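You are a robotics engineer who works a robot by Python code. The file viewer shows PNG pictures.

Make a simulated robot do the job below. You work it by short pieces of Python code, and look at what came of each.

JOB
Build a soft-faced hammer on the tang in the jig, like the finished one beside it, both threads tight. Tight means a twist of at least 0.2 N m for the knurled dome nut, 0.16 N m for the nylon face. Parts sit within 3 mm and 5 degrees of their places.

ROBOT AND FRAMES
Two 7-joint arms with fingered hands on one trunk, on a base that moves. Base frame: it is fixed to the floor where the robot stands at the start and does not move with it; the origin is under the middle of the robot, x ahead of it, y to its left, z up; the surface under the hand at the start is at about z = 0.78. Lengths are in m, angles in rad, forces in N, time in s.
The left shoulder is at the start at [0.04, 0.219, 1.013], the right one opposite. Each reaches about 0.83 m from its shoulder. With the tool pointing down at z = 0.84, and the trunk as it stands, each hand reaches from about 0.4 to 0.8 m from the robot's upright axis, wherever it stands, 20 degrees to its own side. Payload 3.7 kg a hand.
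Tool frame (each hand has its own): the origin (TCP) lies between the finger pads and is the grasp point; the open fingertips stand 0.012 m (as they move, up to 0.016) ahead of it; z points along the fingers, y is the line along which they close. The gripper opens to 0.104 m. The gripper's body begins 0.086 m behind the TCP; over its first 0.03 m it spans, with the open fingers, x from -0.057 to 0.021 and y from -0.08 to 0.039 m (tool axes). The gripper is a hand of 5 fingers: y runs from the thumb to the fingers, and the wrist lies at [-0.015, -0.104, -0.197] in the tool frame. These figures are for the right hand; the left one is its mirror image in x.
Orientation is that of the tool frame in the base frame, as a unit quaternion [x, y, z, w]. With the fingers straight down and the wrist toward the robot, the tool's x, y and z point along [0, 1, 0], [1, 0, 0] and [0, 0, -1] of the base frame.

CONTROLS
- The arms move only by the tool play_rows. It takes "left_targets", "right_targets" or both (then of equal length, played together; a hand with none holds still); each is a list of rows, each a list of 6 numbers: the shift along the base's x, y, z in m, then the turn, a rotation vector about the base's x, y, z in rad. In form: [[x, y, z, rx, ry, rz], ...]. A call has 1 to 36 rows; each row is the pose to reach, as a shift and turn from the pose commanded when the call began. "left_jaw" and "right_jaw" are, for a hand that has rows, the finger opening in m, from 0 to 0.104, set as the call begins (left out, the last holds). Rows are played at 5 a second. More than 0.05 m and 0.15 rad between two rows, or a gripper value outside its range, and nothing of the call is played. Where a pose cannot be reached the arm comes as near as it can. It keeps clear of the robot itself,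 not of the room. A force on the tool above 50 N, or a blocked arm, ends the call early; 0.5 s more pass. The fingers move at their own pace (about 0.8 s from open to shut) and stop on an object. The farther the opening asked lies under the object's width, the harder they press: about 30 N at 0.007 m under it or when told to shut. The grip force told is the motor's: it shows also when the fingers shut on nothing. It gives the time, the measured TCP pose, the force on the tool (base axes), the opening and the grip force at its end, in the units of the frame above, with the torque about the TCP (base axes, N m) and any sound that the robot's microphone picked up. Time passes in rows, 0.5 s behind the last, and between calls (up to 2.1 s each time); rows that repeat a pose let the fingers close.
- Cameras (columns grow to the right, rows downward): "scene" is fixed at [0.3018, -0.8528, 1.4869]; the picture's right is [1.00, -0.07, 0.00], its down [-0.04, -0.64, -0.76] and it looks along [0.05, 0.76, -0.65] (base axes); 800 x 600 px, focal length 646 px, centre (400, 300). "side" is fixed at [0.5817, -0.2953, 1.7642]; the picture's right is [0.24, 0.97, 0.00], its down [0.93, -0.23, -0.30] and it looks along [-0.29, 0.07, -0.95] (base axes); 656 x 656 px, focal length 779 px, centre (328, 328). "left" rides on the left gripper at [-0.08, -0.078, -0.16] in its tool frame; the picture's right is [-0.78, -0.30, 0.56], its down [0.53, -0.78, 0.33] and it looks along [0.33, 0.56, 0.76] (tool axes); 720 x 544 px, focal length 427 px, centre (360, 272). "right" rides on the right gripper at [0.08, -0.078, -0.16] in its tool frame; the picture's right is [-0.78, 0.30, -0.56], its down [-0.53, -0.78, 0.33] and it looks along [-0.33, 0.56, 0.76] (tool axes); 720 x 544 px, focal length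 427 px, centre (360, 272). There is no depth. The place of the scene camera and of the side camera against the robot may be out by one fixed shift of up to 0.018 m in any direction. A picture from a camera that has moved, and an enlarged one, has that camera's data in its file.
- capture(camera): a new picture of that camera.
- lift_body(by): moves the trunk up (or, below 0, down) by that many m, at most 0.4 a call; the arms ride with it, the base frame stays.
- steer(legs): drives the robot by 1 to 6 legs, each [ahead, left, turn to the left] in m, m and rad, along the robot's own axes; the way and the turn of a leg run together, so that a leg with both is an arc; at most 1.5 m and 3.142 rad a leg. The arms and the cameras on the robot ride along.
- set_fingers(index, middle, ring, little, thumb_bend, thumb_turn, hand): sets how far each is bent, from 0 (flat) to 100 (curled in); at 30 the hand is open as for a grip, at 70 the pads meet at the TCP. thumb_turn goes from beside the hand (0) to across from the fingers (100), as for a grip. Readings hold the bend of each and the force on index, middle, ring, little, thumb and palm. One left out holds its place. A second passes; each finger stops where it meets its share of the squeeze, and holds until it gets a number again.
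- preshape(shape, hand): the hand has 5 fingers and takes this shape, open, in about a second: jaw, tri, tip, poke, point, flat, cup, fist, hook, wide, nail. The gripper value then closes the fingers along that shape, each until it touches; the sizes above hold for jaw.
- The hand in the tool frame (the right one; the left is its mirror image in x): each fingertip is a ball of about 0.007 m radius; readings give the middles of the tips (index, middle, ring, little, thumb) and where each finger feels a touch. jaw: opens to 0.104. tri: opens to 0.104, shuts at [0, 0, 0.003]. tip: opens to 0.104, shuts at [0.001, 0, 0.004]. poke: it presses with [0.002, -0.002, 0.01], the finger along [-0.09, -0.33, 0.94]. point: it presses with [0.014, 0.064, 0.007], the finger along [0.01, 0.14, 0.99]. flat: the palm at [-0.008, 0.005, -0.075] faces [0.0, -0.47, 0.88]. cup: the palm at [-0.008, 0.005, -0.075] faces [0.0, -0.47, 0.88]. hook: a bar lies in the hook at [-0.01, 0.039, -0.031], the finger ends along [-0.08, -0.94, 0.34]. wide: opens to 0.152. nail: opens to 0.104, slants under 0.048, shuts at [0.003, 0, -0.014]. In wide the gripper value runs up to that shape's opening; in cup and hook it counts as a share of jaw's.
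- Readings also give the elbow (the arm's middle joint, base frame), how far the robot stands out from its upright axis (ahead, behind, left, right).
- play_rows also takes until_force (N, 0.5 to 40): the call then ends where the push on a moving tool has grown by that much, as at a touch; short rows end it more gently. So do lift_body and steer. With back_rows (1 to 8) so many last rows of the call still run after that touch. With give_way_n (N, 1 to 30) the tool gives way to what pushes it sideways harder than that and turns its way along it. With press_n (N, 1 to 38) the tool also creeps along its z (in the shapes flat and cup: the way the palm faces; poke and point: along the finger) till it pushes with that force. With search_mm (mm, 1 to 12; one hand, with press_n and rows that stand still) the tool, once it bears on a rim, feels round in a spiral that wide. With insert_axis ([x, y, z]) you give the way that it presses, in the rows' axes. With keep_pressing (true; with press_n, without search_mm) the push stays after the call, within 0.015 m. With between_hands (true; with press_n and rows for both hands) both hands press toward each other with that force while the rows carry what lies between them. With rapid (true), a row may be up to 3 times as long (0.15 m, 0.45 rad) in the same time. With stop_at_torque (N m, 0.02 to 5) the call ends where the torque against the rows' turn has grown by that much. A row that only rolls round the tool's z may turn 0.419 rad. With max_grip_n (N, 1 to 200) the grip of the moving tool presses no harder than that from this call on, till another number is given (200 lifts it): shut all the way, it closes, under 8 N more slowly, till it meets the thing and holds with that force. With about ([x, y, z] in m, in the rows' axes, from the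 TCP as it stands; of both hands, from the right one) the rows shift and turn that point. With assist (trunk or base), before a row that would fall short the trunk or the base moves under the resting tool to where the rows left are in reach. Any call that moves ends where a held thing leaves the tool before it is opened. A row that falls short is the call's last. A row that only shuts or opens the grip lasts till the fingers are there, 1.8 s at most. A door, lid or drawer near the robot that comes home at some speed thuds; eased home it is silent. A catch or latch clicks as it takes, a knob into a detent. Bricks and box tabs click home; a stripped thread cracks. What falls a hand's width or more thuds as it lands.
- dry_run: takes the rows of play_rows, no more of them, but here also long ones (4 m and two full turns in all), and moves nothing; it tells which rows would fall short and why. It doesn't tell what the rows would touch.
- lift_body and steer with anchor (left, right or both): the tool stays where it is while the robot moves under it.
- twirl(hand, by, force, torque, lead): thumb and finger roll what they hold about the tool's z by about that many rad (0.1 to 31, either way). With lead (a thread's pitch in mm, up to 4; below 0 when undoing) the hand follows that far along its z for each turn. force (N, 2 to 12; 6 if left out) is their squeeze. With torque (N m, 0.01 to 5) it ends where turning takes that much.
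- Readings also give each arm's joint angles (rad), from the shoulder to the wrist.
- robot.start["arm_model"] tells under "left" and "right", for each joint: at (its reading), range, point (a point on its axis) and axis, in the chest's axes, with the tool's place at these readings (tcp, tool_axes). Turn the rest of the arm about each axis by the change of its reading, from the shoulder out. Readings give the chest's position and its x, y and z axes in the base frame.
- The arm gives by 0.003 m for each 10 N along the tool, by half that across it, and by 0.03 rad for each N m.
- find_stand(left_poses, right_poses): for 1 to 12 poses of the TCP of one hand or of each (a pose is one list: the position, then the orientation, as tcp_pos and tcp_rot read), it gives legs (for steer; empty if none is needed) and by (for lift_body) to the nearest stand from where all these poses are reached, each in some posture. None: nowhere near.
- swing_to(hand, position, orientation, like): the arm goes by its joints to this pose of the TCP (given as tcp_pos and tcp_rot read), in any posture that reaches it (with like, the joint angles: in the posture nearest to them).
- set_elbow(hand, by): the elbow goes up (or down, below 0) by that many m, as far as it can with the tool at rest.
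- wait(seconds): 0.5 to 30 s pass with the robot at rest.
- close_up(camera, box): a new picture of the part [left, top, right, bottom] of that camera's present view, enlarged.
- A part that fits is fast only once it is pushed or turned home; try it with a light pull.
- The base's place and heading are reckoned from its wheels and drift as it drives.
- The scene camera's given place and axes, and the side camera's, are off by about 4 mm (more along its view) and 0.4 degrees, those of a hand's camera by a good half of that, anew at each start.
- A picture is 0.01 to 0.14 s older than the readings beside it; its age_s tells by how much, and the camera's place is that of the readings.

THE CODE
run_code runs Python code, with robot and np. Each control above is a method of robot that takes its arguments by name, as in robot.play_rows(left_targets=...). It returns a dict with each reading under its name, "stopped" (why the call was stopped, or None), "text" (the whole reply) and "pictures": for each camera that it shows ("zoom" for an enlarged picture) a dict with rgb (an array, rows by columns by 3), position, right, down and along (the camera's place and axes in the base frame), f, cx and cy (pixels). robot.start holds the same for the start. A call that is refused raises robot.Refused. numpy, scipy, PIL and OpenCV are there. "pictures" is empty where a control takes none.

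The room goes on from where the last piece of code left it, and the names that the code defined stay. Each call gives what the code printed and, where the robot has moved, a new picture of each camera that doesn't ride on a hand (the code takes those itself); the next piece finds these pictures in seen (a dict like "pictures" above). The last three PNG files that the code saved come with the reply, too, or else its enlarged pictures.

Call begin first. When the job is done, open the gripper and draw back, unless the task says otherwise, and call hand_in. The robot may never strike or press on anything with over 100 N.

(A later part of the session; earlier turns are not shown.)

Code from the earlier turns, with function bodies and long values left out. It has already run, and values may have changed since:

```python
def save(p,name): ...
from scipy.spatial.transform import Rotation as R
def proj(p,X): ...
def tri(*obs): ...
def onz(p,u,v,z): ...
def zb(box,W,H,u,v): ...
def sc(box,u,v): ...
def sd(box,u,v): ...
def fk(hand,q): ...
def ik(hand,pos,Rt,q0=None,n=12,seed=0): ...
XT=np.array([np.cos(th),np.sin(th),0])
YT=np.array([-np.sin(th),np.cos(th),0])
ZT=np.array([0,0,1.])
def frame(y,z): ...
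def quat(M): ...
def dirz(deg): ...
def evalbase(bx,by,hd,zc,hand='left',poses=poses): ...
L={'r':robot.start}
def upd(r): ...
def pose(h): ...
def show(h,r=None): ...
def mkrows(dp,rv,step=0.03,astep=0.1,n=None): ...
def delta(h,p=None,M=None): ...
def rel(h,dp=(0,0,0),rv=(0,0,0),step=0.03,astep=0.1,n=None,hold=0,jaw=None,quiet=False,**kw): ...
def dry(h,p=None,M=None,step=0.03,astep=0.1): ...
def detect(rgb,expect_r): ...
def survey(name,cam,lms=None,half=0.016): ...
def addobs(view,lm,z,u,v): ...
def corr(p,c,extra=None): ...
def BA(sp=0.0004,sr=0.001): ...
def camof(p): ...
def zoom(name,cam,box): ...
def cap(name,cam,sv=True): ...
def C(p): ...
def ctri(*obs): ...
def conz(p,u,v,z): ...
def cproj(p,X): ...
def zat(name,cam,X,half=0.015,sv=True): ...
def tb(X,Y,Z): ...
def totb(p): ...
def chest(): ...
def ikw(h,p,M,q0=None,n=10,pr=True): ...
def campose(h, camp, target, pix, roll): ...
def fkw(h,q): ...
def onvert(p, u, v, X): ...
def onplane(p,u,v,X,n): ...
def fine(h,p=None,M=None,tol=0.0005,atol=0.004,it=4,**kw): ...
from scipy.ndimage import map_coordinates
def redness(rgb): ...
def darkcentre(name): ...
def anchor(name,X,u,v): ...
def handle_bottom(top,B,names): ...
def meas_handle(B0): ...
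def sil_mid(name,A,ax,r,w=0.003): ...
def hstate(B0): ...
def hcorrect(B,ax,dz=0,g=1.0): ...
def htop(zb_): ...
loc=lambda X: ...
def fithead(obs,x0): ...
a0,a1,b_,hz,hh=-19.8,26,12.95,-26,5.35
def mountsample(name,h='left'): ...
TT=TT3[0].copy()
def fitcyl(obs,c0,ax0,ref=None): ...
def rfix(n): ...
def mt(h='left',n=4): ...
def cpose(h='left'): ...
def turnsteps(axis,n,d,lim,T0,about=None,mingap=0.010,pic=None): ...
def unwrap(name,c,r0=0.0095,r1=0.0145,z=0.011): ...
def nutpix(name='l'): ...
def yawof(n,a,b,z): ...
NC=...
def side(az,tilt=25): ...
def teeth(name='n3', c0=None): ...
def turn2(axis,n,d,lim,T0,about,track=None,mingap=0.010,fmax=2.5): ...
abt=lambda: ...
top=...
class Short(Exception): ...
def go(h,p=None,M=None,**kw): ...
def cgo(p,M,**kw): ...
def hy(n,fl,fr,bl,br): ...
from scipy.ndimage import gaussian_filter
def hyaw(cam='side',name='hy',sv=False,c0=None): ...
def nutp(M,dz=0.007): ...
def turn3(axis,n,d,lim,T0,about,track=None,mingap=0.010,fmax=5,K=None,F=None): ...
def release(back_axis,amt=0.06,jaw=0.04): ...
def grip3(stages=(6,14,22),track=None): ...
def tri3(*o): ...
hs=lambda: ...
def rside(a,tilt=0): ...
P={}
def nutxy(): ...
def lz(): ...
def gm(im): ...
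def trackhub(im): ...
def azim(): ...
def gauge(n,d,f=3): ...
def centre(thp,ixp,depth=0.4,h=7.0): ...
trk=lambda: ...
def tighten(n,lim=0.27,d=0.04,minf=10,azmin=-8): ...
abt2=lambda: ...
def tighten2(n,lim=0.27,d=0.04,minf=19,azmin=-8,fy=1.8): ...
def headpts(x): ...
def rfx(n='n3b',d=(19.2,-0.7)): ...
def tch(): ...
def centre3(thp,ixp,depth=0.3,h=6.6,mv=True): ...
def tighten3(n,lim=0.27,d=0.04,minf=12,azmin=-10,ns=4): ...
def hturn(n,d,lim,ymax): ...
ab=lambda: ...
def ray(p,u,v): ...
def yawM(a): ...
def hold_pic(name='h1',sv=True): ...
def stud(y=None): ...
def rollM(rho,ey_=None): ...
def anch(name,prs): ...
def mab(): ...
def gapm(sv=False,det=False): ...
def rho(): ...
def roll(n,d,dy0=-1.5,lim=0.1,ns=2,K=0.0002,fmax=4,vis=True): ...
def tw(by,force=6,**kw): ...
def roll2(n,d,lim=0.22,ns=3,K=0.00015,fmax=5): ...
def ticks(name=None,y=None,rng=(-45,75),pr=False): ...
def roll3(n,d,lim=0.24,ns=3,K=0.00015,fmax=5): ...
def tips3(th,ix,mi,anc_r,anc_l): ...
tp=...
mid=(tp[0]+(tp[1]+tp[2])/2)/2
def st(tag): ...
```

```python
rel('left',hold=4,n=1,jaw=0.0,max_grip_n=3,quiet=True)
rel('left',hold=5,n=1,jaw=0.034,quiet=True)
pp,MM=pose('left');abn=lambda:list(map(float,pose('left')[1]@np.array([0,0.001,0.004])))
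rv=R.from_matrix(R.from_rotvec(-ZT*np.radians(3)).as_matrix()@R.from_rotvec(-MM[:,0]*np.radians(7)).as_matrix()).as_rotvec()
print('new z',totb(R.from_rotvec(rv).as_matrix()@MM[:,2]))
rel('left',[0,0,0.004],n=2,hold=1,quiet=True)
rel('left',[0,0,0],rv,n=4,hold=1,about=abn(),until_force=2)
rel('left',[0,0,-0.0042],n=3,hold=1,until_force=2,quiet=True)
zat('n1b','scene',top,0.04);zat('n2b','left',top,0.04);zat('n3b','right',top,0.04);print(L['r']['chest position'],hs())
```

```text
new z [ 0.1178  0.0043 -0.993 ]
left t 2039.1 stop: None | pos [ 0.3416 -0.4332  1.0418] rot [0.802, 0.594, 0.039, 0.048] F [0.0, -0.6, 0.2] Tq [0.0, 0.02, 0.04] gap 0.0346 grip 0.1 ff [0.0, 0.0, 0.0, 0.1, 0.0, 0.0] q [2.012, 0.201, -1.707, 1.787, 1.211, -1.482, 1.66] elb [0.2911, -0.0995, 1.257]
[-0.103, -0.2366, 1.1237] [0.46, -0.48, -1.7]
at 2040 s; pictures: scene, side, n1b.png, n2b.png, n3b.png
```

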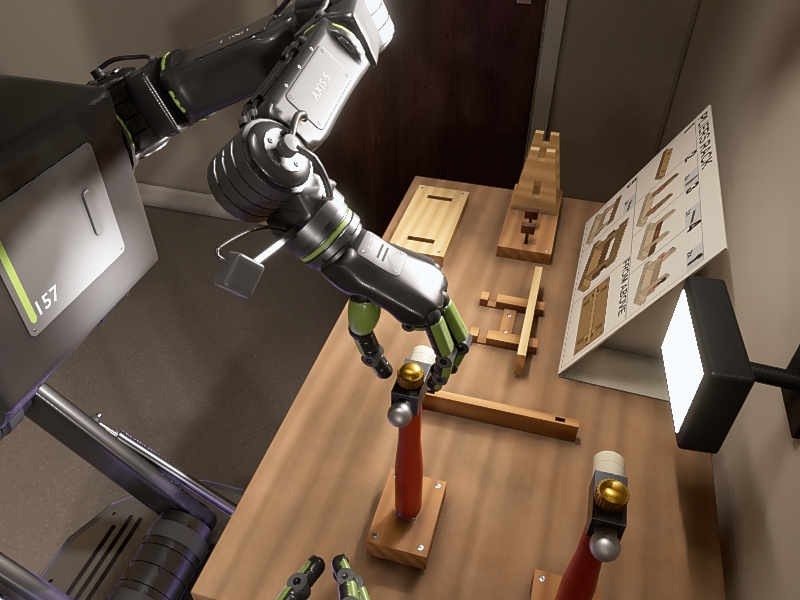

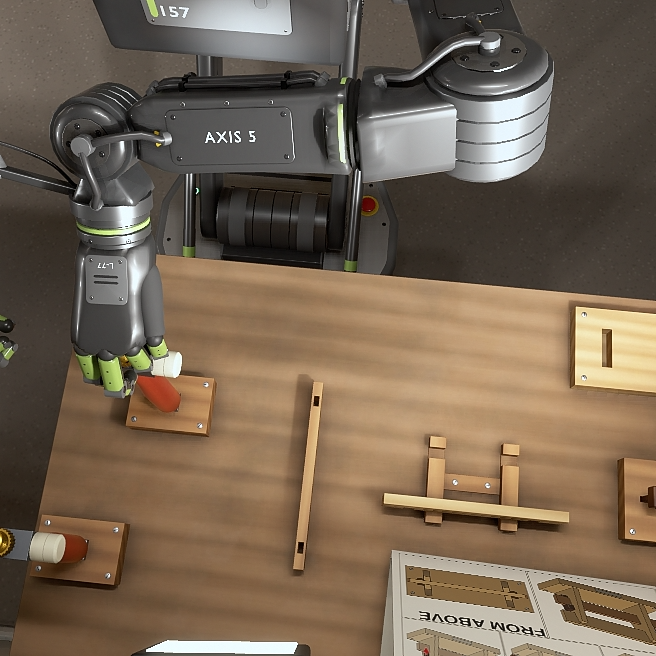

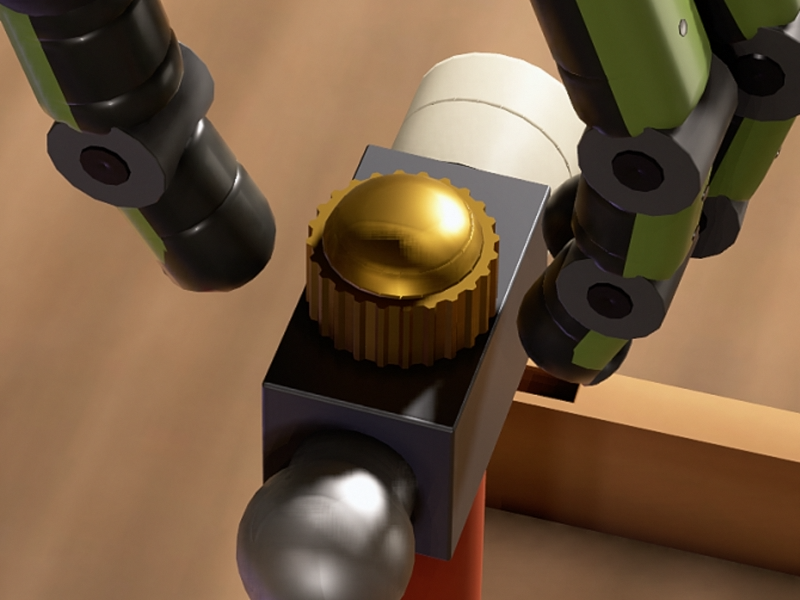

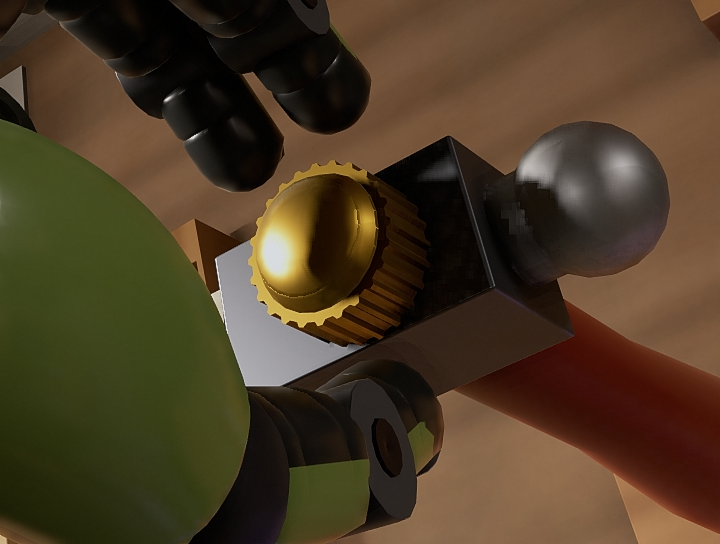

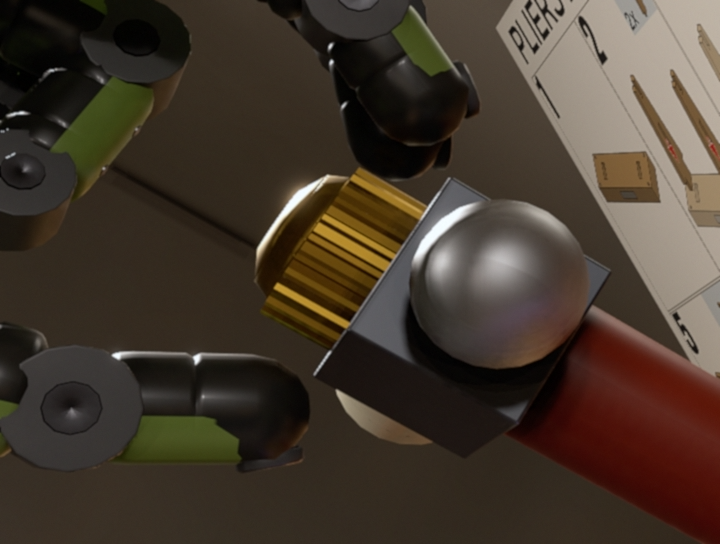

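```python
ym=[0.45,-0.25,-1.75];hf=headpts(ym)
tp=tips3([(219,235),(388,416),(258,407)],[(568,331),(324,85),(421,98)],[(592,218),(236,144),(395,133)],
 [((-b_,a0,0),(356,319)),((b_,a0,0),(453,178)),((-b_,26,0),(314,376))],[((-b_,a0,0),(495,289)),((b_,a0,0),(450,136)),((b_,26,0),(216,259))])
mid=(tp[0]+(tp[1]+tp[2])/2)/2;print(mid)
```

```text
n3b [[32.7, -4.1], [24.6, 9.1], [21.4, 5.7]]
n2b [[1.1, -6.9], [1.5, -5.7], [1.9, -5.3]]
thumb [-25.2   0.    4.2] [[-1.0, 3.0], [-2.0, 1.0], [-0.0, -1.0]]
index [24.1 -7.4 10. ] [[1.0, -5.0], [5.0, 4.0], [1.0, -5.0]]
middle [22.7 10.7 10.9] [[1.0, 2.0], [0.0, 4.0], [-1.0, -4.0]]
[-0.8872  0.8423  7.318 ]
at 2040 s; pictures: none, as the robot has not moved
```

```python
pp,MM=pose('left')
rel('left',tb(-0.0002,-0.0007,0.0002),MM[:,0]*np.radians(2.5),n=3,hold=1,about=abn(),until_force=2,quiet=True)
rel('left',hold=4,n=1,jaw=0.030,max_grip_n=4,quiet=True)
for gq in (4,11):
    r=rel('left',hold=8,n=1,jaw=0.0,max_grip_n=gq,quiet=True);F=st(gq)
    if np.linalg.norm(F)>3: break
zat('n1b','scene',top,0.04);zat('n2b','left',top,0.04);zat('n3b','right',top,0.03);print(L['r']['chest position'])
```

```text
4 [-0.1  0.3  0.8] [ 0.02   0.055 -0.025] [1.2 2.4 3.6] [[-9.8, 15.8, 3.2], [7.9, 14.9, 4.2], [-1.4, -17.8, 3.7]] [[-6.3, 11.4, 3.0], [5.4, 11.0, 4.1], [0.3, -12.2, 3.9]] [0.35, -0.73, -1.71]
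11 [-0.1  0.2  0.4] [-0.015  0.005  0.02 ] [3.9 3.4 7.1] [[-8.7, 15.4, 3.6], [9.5, 14.3, 3.7], [-0.5, -18.1, 3.0]] [[-6.8, 10.5, 3.2], [6.0, 10.4, 3.5], [-0.2, -12.9, 3.0]] [0.36, -0.99, -2.21]
[-0.103, -0.2366, 1.1237]
at 2049 s; pictures: scene, side, n1b.png, n2b.png, n3b.png
```

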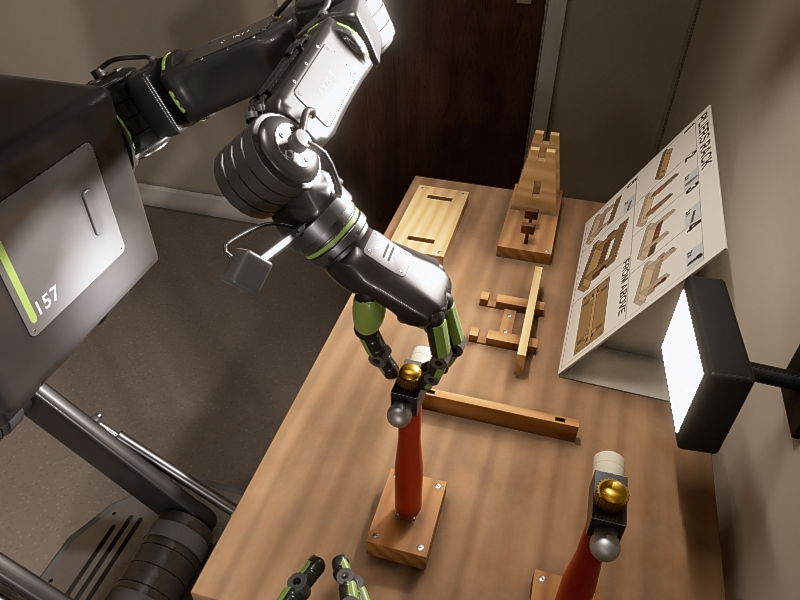

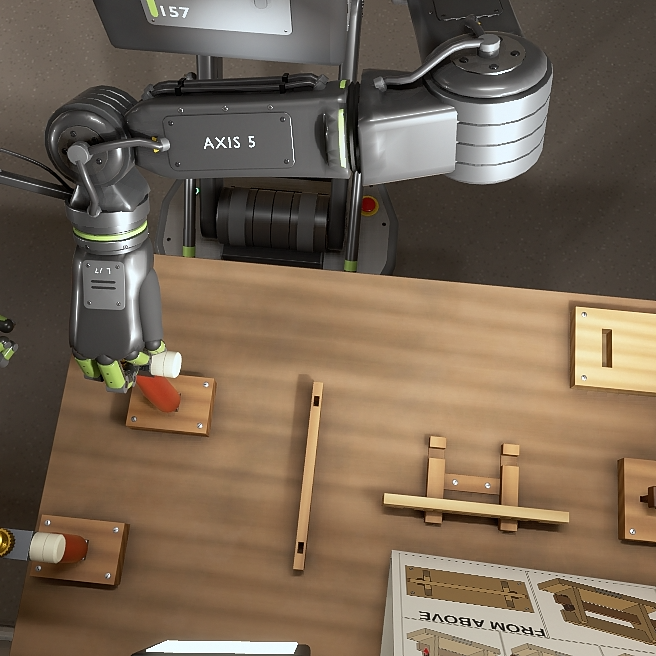

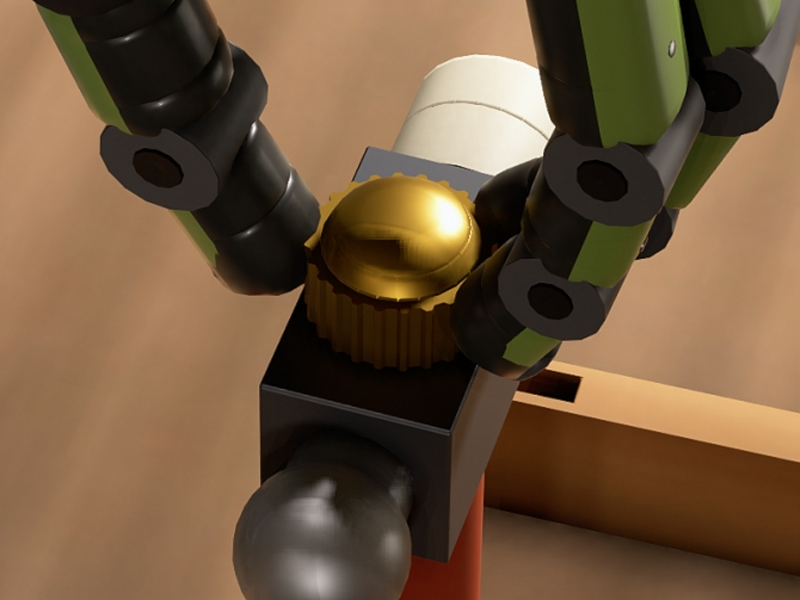

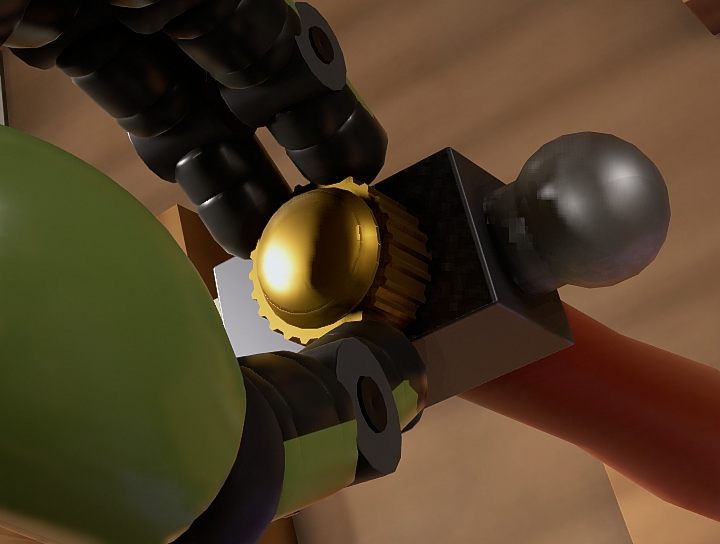

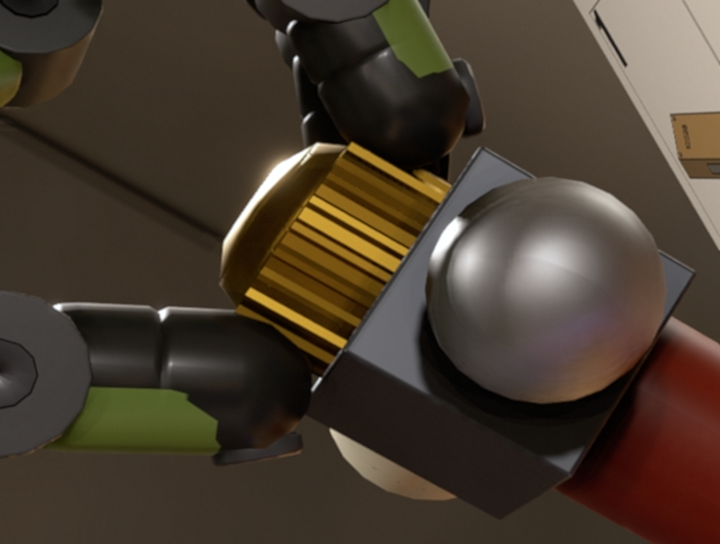

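```python
def knurl():
    y=hs();zat('kn','scene',NC+[0,0,0.006],0.018,sv=False);p=C('kn');im=np.asarray(P['kn']['rgb']).astype(float)[...,0]
    c=headpts(y)(0,0,0);v0=totb(p['position']-c);a0_=np.arctan2(v0[1],v0[0]);an=a0_+np.radians(np.arange(-37.5,22.5,0.25));hh=np.arange(2,9,0.25)/1000
    X=c+0.0121*(np.cos(an)[:,None,None]*XT+np.sin(an)[:,None,None]*YT)+hh[None,:,None]*ZT-p['position'];zz=X@p['along']
    v=map_coordinates(im,[p['cy']+p['f']*(X@p['down'])/zz-.5,p['cx']+p['f']*(X@p['right'])/zz-.5],order=1).mean(1)
    g=np.abs(np.gradient(gaussian_filter(v,2)));g=g/gaussian_filter(g,40);Fq=((g-g.mean())*np.exp(-1j*24*an)).sum()
    ph=-np.degrees(np.angle(Fq))/24%15
    return round(float((ph-y[2])%15),1),round(float(abs(Fq)/len(an)),2),y
print(knurl())
r=rel('left',hold=8,n=1,jaw=0.0,max_grip_n=20,quiet=True);F=st(20);print(knurl())
def turnN(n,d,lim,ns=3,minf=8):
    F=np.array(L['r']['left_mean force']);y=hs()
    for i in range(n):
        dp=ZT*np.clip(F[2]*0.0001,-0.0004,0.0004)+XT*np.clip(-0.3*(y[0]-0.4)/1000,-0.0004,0.0004)+YT*np.clip(-0.3*(y[1]+0.4)/1000,-0.0004,0.0004)
        r=rel('left',dp,-ZT*d,n=2,hold=1,quiet=True,about=abn());Tq,F=mt(n=ns);r2=L['r'];k=knurl();y=k[2]
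        t=(Tq-np.cross(abn(),F))[2];ff=np.array(r2['left_finger forces'])[[0,1,4]];yy=totb(pose('left')[1][:,1])
        print('yaw %.1f'%np.degrees(np.arctan2(yy[1],yy[0])),r['stopped'],'twist %.3f'%t,'F',np.round(totb(F),1),ff,'touch z',[None if r2['left_touch'][j] is None else round(r2['left_touch'][j][2]*1000,1) for j in (0,1,4)],'tip z',np.round(np.array(r2['left_fingertips'])[[0,1,4],2]*1000,1),k,r2['chest position'][2])
        if r['stopped'] or t>lim or np.linalg.norm(F)>4.5 or ff[2]<minf or abs(y[0])>2.5 or abs(y[1])>2.8: print('halt');break
zat('n1b','scene',top,0.04);zat('n2b','left',top,0.04);zat('n3b','right',top,0.03);None
```

```text
(4.3, 0.13, [0.36, -0.99, -2.21])
20 [0.  0.3 0.2] [-0.03   0.005  0.035] [ 6.6  7.2 12.7] [[-8.4, 15.1, 3.9], [9.5, 14.3, 3.7], [0.7, -16.5, 2.9]] [[-6.1, 11.0, 3.3], [5.3, 9.9, 4.2], [1.7, -12.1, 2.3]] [0.59, -0.07, -2.54]
(3.4, 0.16, [0.59, -0.07, -2.54])
at 2052 s; pictures: scene, side, n1b.png, n2b.png, n3b.png
```

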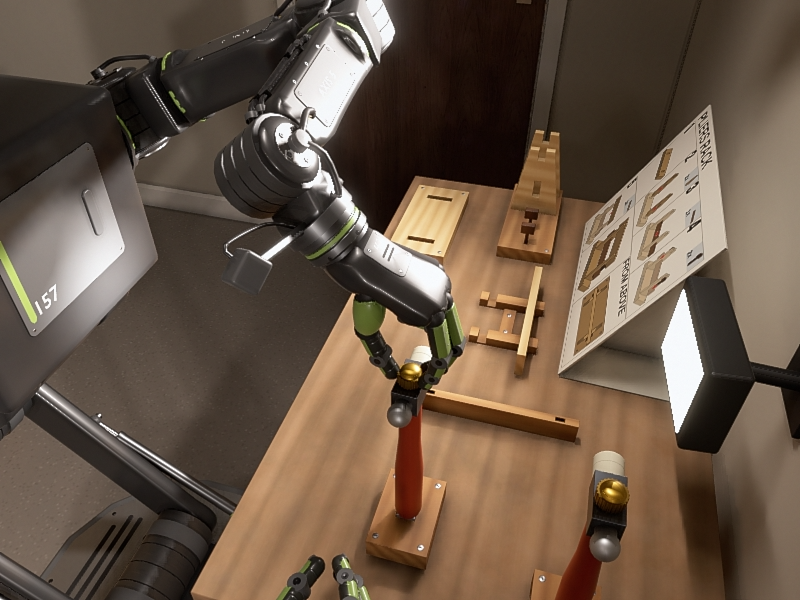

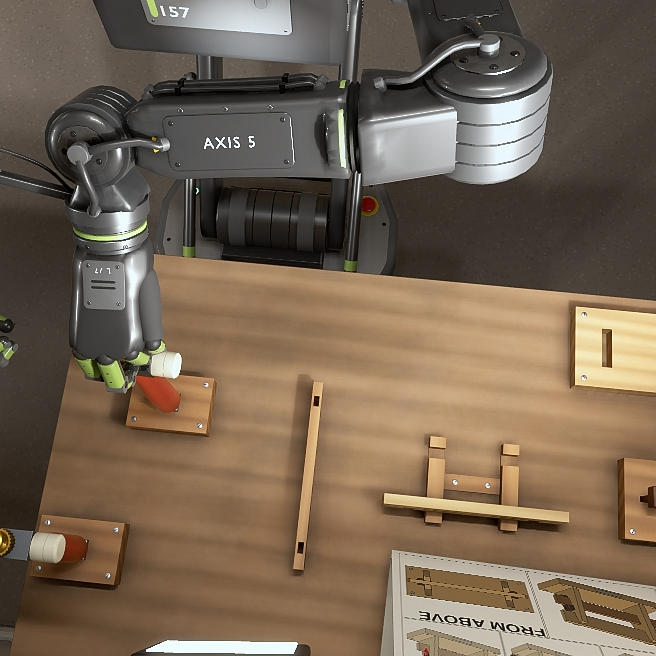

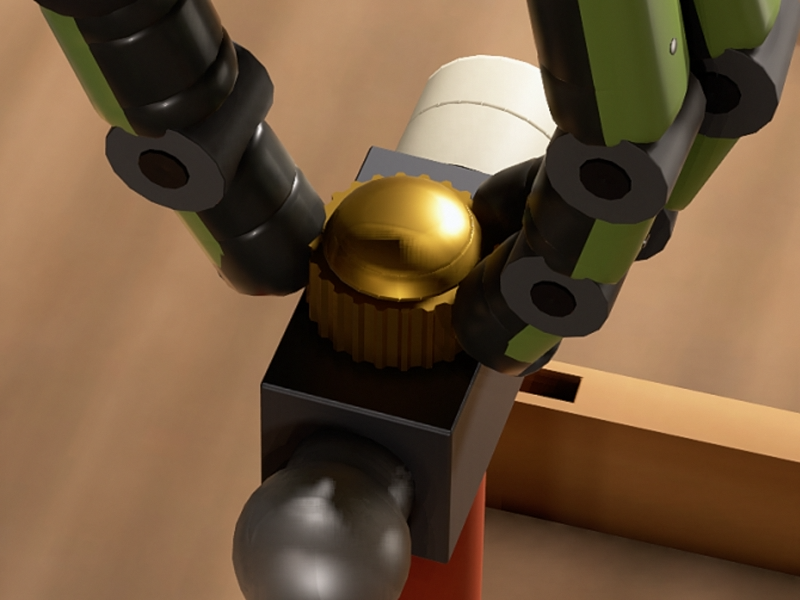

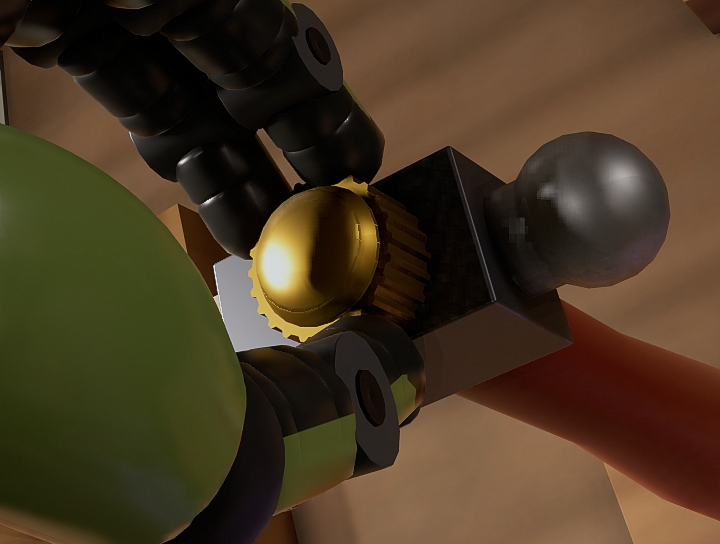

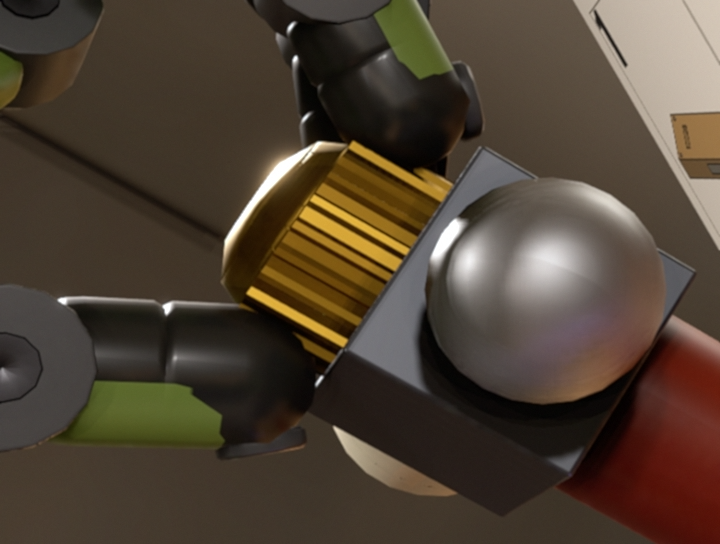

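```python
r=rel('left',hold=8,n=1,jaw=0.0,max_grip_n=24,quiet=True);F=st(24);print(L['r']['left_grip_force'])
turnN(5,0.04,0.30)
zat('n1b','scene',top,0.04);zat('n2b','left',top,0.04);zat('n3b','right',top,0.03);None
```

```text
24 [-0.4 -0.  -0.2] [0.    0.035 0.015] [ 7.9  8.  15.6] [[-9.9, 14.9, 2.3], [9.5, 14.3, 3.7], [0.9, -16.8, 2.6]] [[-6.9, 10.1, 2.5], [6.1, 9.5, 3.6], [0.7, -12.3, 2.4]] [0.79, -0.82, -3.77]
16.6
yaw 0.8 None twist 0.043 F [-0.   0.3  0.3] [ 8.1  8.1 15.4] touch z [3.2, 4.1, 3.4] tip z [2.3 3.7 3.1] (5.0, 0.14, [0.17, -1.09, -5.4]) 1.1237
yaw -1.5 None twist 0.030 F [0.2 0.4 0.3] [ 9.3  7.6 15.7] touch z [3.1, 4.1, 2.9] tip z [2.3 3.7 3. ] (5.5, 0.24, [0.03, -0.36, -5.54]) 1.1237
yaw -3.9 None twist 0.013 F [0.3 0.3 0.6] [12.3  8.7 19.4] touch z [2.9, 3.1, 2.6] tip z [2.8 4.2 2. ] (2.2, 0.16, [0.06, -1.54, -5.13]) 1.1237
yaw -6.2 None twist -0.024 F [-0.3  0.3  0.4] [14.8 10.2 21.7] touch z [3.0, 3.7, 3.5] tip z [3.1 3.1 2.8] (4.4, 0.17, [0.64, -1.43, -5.51]) 1.1237
yaw -8.6 None twist 0.026 F [-0.1  0.4  0.2] [15.  10.6 21.5] touch z [2.9, 4.7, 3.1] tip z [3.1 3.1 3.7] (2.8, 0.19, [-0.17, -1.65, -5.34]) 1.1237
at 2066 s; pictures: scene, side, n1b.png, n2b.png, n3b.png
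```

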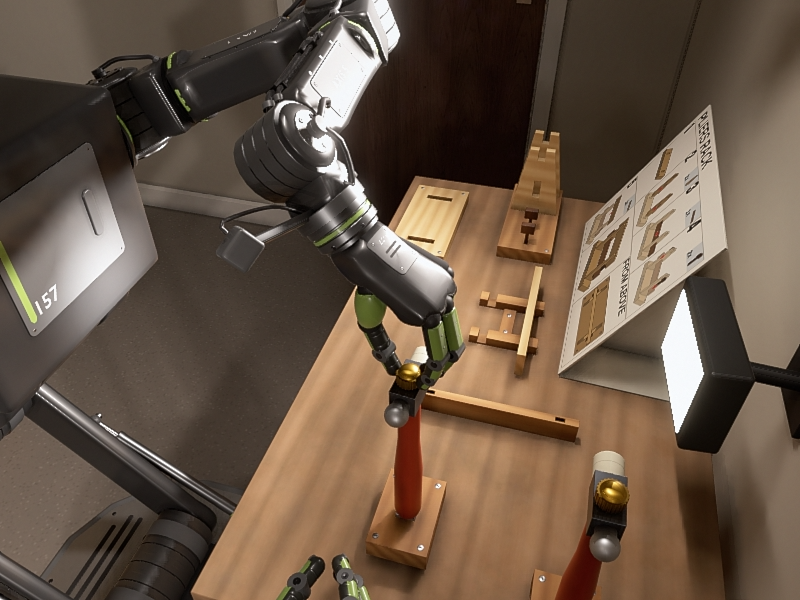

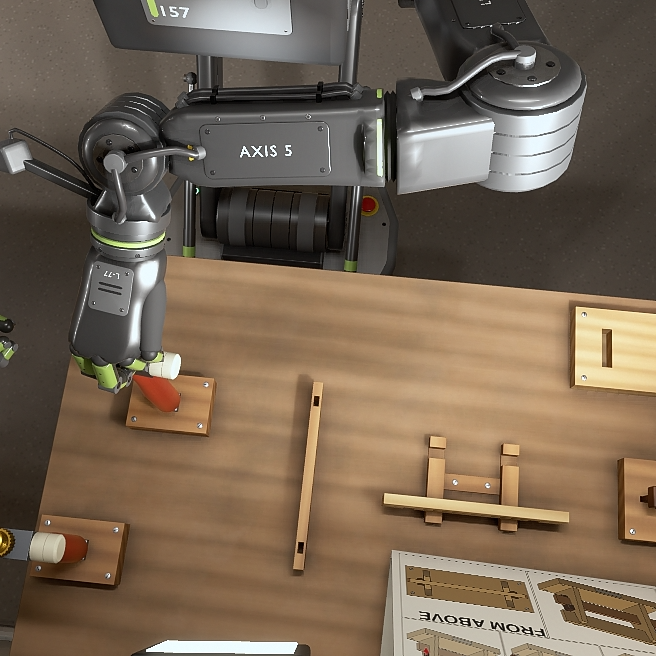

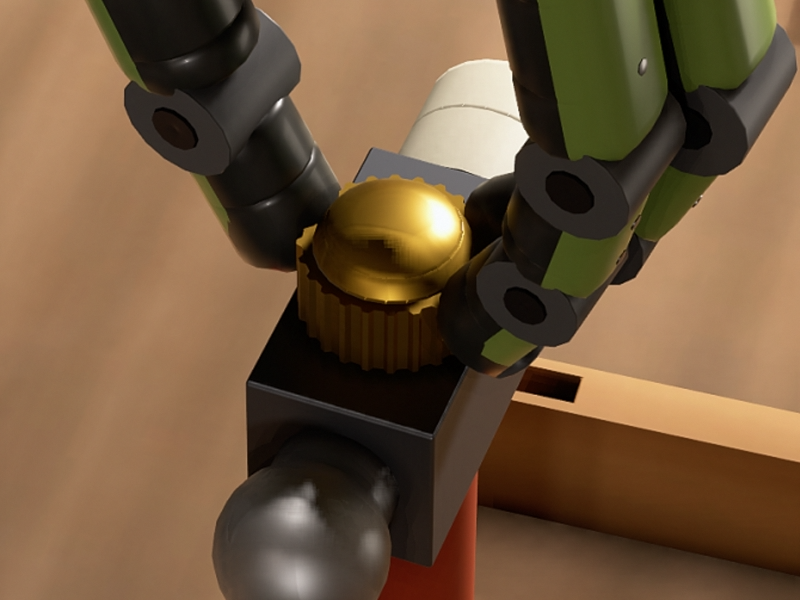

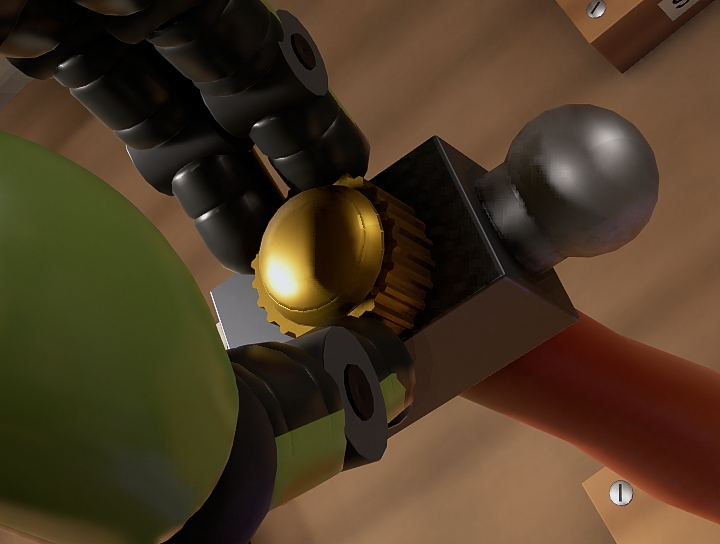

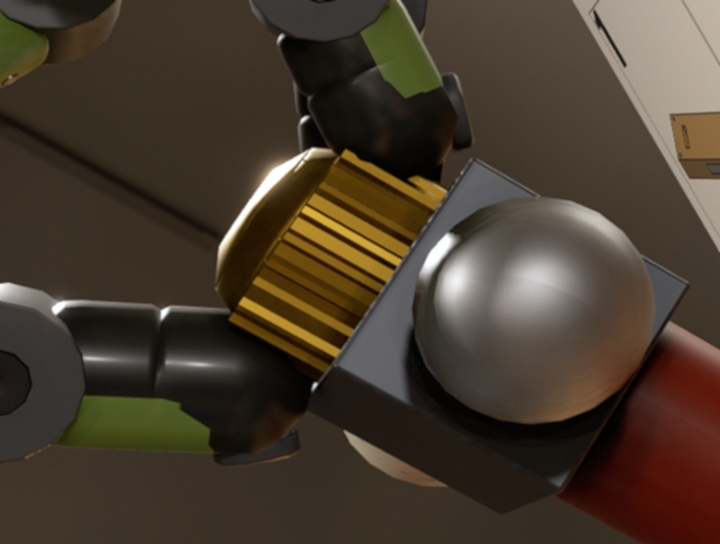

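```python
turnN(4,0.04,0.30)
zat('n1b','scene',top,0.04);zat('n2b','left',top,0.04);zat('n3b','right',top,0.03);None
```

```text
yaw -10.5 None twist 0.109 F [0.2 0.6 0.2] [14.2  9.7 21.9] touch z [2.5, 6.4, 2.6] tip z [3.1 3.4 2.3] (4.2, 0.23, [0.41, -1.75, -5.95]) 1.1237
yaw -12.8 None twist 0.126 F [0.3 0.8 0.4] [14.6  9.1 21.3] touch z [2.9, 6.3, 3.0] tip z [3.1 3.4 2.3] (3.7, 0.15, [-0.38, -1.82, -5.33]) 1.1237
yaw -15.1 None twist 0.116 F [-0.1  0.2  0. ] [15.7  8.  21.6] touch z [2.2, 4.0, 3.0] tip z [3.3 3.9 3.5] (3.2, 0.27, [0.55, -0.09, -6.15]) 1.1237
yaw -17.2 None twist 0.120 F [ 0.3 -0.   0. ] [15.8  9.2 21.6] touch z [3.2, 4.9, 3.0] tip z [3.3 3.7 3.5] (3.0, 0.14, [-0.25, -0.88, -6.49]) 1.1225
at 2075 s; pictures: scene, side, n1b.png, n2b.png, n3b.png
```

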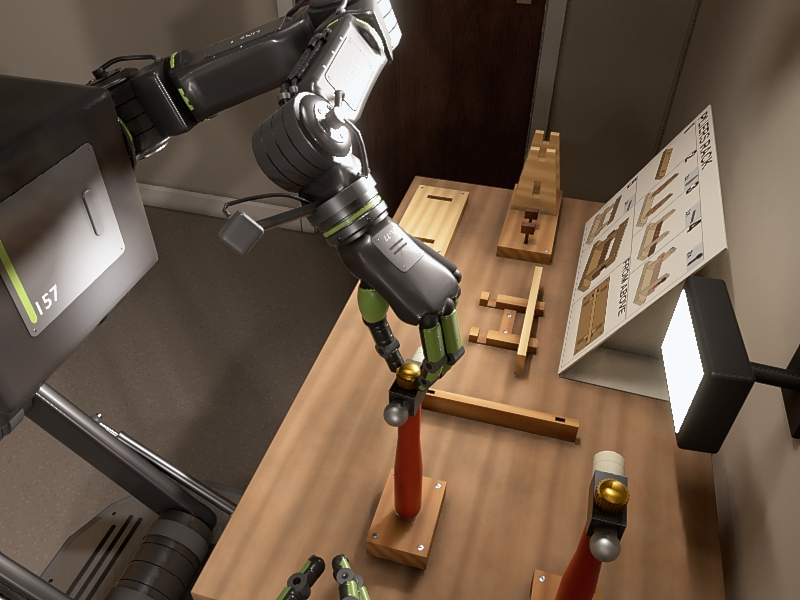

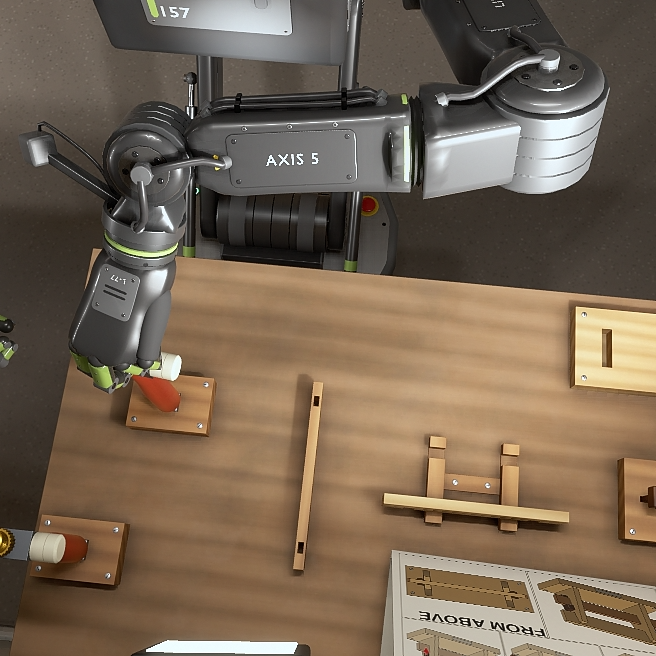

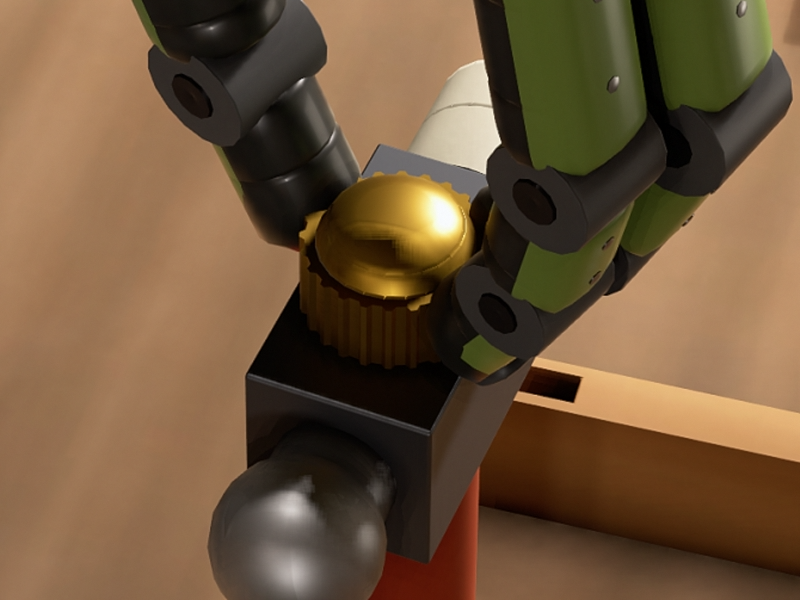

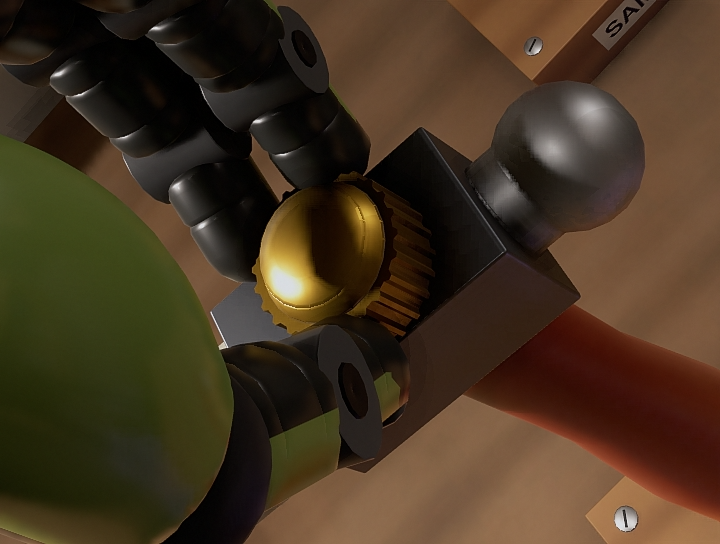

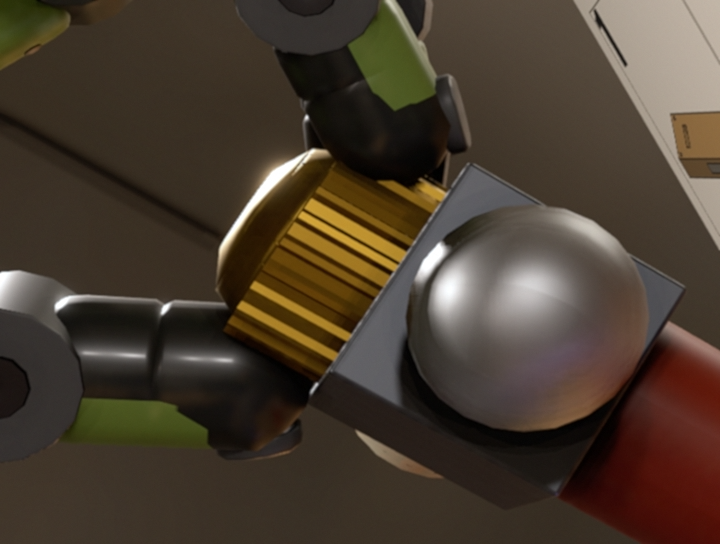

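```python
turnN(5,0.04,0.30)
zat('n1b','scene',top,0.04);zat('base','scene',np.array([TT[0],TT[1],0.811])-YT*0.006,0.016);zat('n3b','right',top,0.03);None
```

```text
yaw -19.8 None twist 0.166 F [0.5 0.4 0.2] [16.2  8.9 22. ] touch z [3.5, 5.3, 3.2] tip z [3.3 4.1 3.5] (0.6, 0.13, [-0.45, -0.67, -4.63]) 1.1225
yaw -21.8 None twist 0.187 F [0.1 0.  1. ] [15.8  8.9 21. ] touch z [3.0, 5.0, 3.0] tip z [2.8 4.1 3.5] (1.5, 0.15, [-0.67, -0.12, -3.75]) 1.1225
yaw -24.3 None twist 0.259 F [-0.3  0.9  0.2] [16.1  7.5 22. ] touch z [2.9, 5.4, 7.1] tip z [3.4 4.  2.5] (3.8, 0.12, [-0.07, -1.41, -8.17]) 1.1225
yaw -26.4 None twist 0.196 F [-0.3  0.9  0.3] [16.1  7.1 22.1] touch z [2.9, 5.3, 8.2] tip z [3.4 4.  3.1] (3.6, 0.08, [-0.06, -1.1, -7.52]) 1.1225
yaw -28.3 None twist 0.329 F [-0.4  1.5  0.5] [15.4  4.8 21.4] touch z [3.0, 3.8, 8.2] tip z [4.8 4.  3.1] (2.6, 0.07, [-0.07, -1.51, -7.66]) 1.1225
halt
at 2087 s; pictures: scene, side, n1b.png, base.png, n3b.png
```

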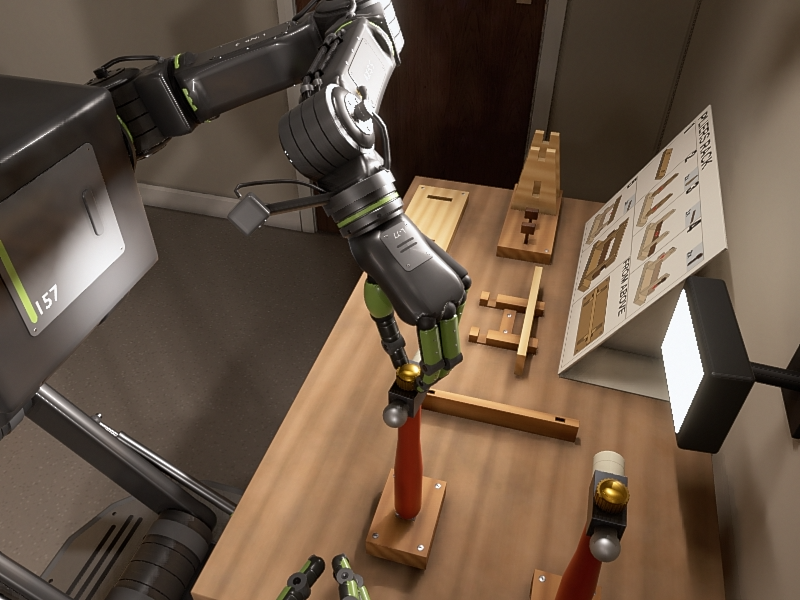

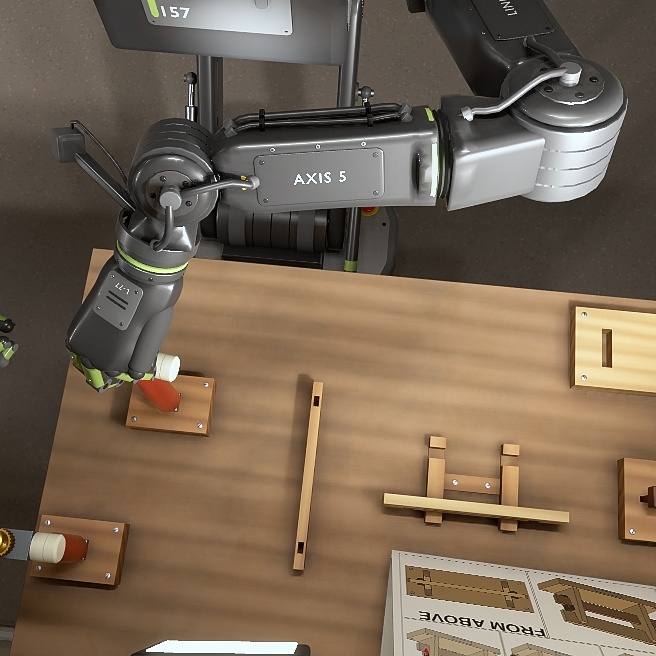

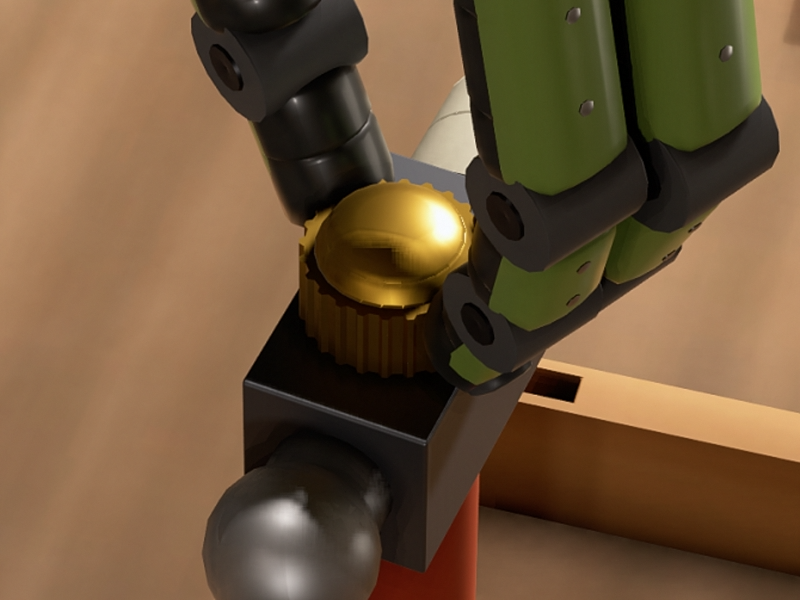

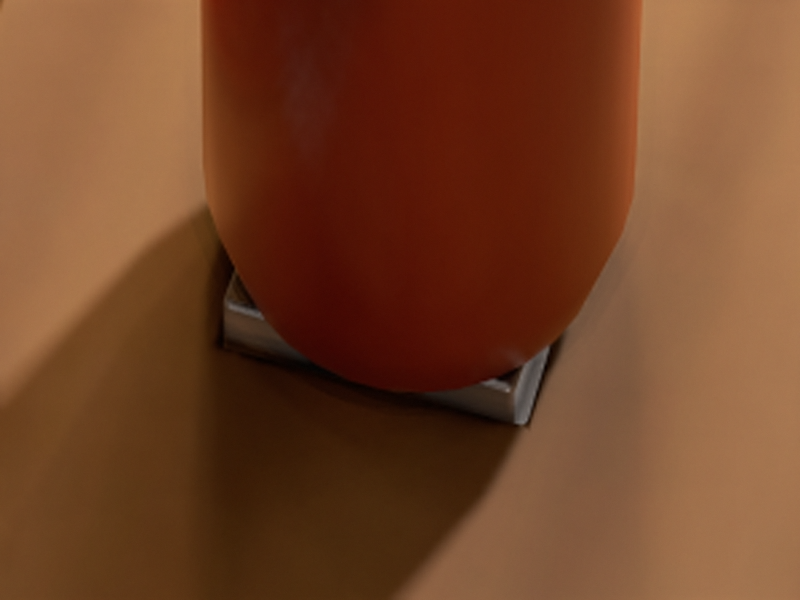

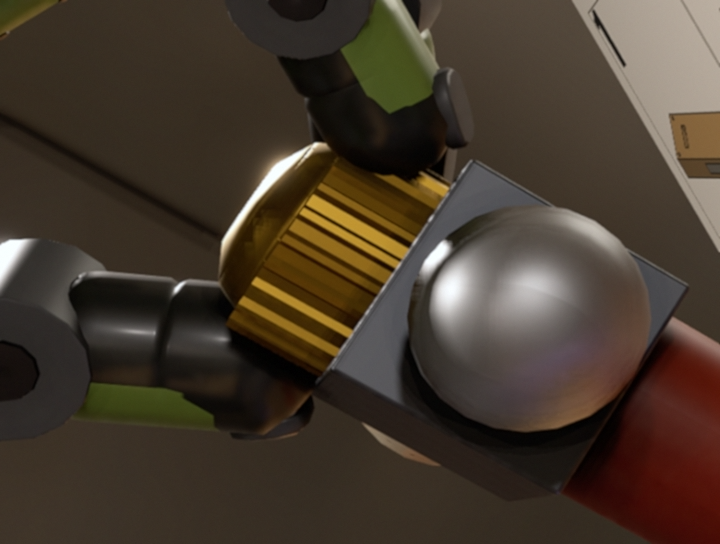

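```python
rel('left',[0,0,0],ZT*0.14,n=4,hold=1,quiet=True,about=abn());print(mt(n=1))
rel('left',hold=5,n=1,jaw=0.0,max_grip_n=5,quiet=True)
rel('left',hold=5,n=1,jaw=0.04,quiet=True)
rel('left',[0,0,0.045],step=0.006,until_force=2,hold=1)
go('left',NC+tb(0,0.03,0.075),side(5,65),astep=0.06,hold=1)
go('left',NC+tb(0,0.05,0.06),side(12,35),astep=0.06,hold=1)
print(teeth(),hs(),hyaw('side')[0],gapm(),ticks())
zat('n1b','scene',top,0.04);zat('n2b','side',top,0.04);zat('base','scene',np.array([TT[0],TT[1],0.811])-YT*0.006,0.016);None
```

```text
(array([-0.02,  0.02,  0.16]), array([0.32, 1.06, 0.41]))
left t 2094.6 stop: None | pos [ 0.3439 -0.4314  1.0844] rot [0.909, 0.415, 0.018, 0.035] F [0.8, 0.7, 0.2] Tq [0.04, -0.02, -0.02] gap 0.0411 grip 0.0 ff [0.0, 0.1, 0.1, 0.1, 0.1, 0.1] q [2.007, 0.351, -1.599, 1.758, 1.353, -1.262, 1.127] elb [0.2976, -0.05, 1.2559]
left t 2097.2 stop: None | pos [ 0.3549 -0.4083  1.1033] rot [0.776, 0.593, -0.172, 0.132] F [-0.2, 0.3, 0.4] Tq [0.0, -0.03, -0.01] gap 0.0411 grip 0.2 ff [0.0, 0.0, 0.0, 0.1, 0.0, 0.1] q [1.962, 0.525, -1.527, 1.874, 1.337, -1.25, 1.669] elb [0.3032, 0.0067, 1.2315]
left t 2099.6 stop: None | pos [ 0.3584 -0.3875  1.0878] rot [0.667, 0.583, -0.349, 0.306] F [1.0, -0.5, 0.1] Tq [0.01, -0.02, 0.02] gap 0.0411 grip 0.0 ff [0.0, 0.0, 0.0, 0.0, 0.0, 0.1] q [1.686, 0.819, -1.461, 2.175, 0.89, -0.93, 2.176] elb [0.2943, 0.0868, 1.1502]
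(np.float64(0.2), np.float64(0.0), 10.85, np.float64(0.292)) [0.3, -0.52, -6.61] [0.16, -0.13, -6.61] (0.4, [0.16, -0.13, -6.61]) (8.4, [-33.8, -19.0, -4.2])
at 2100 s; pictures: scene, side, n1b.png, n2b.png, base.png
```

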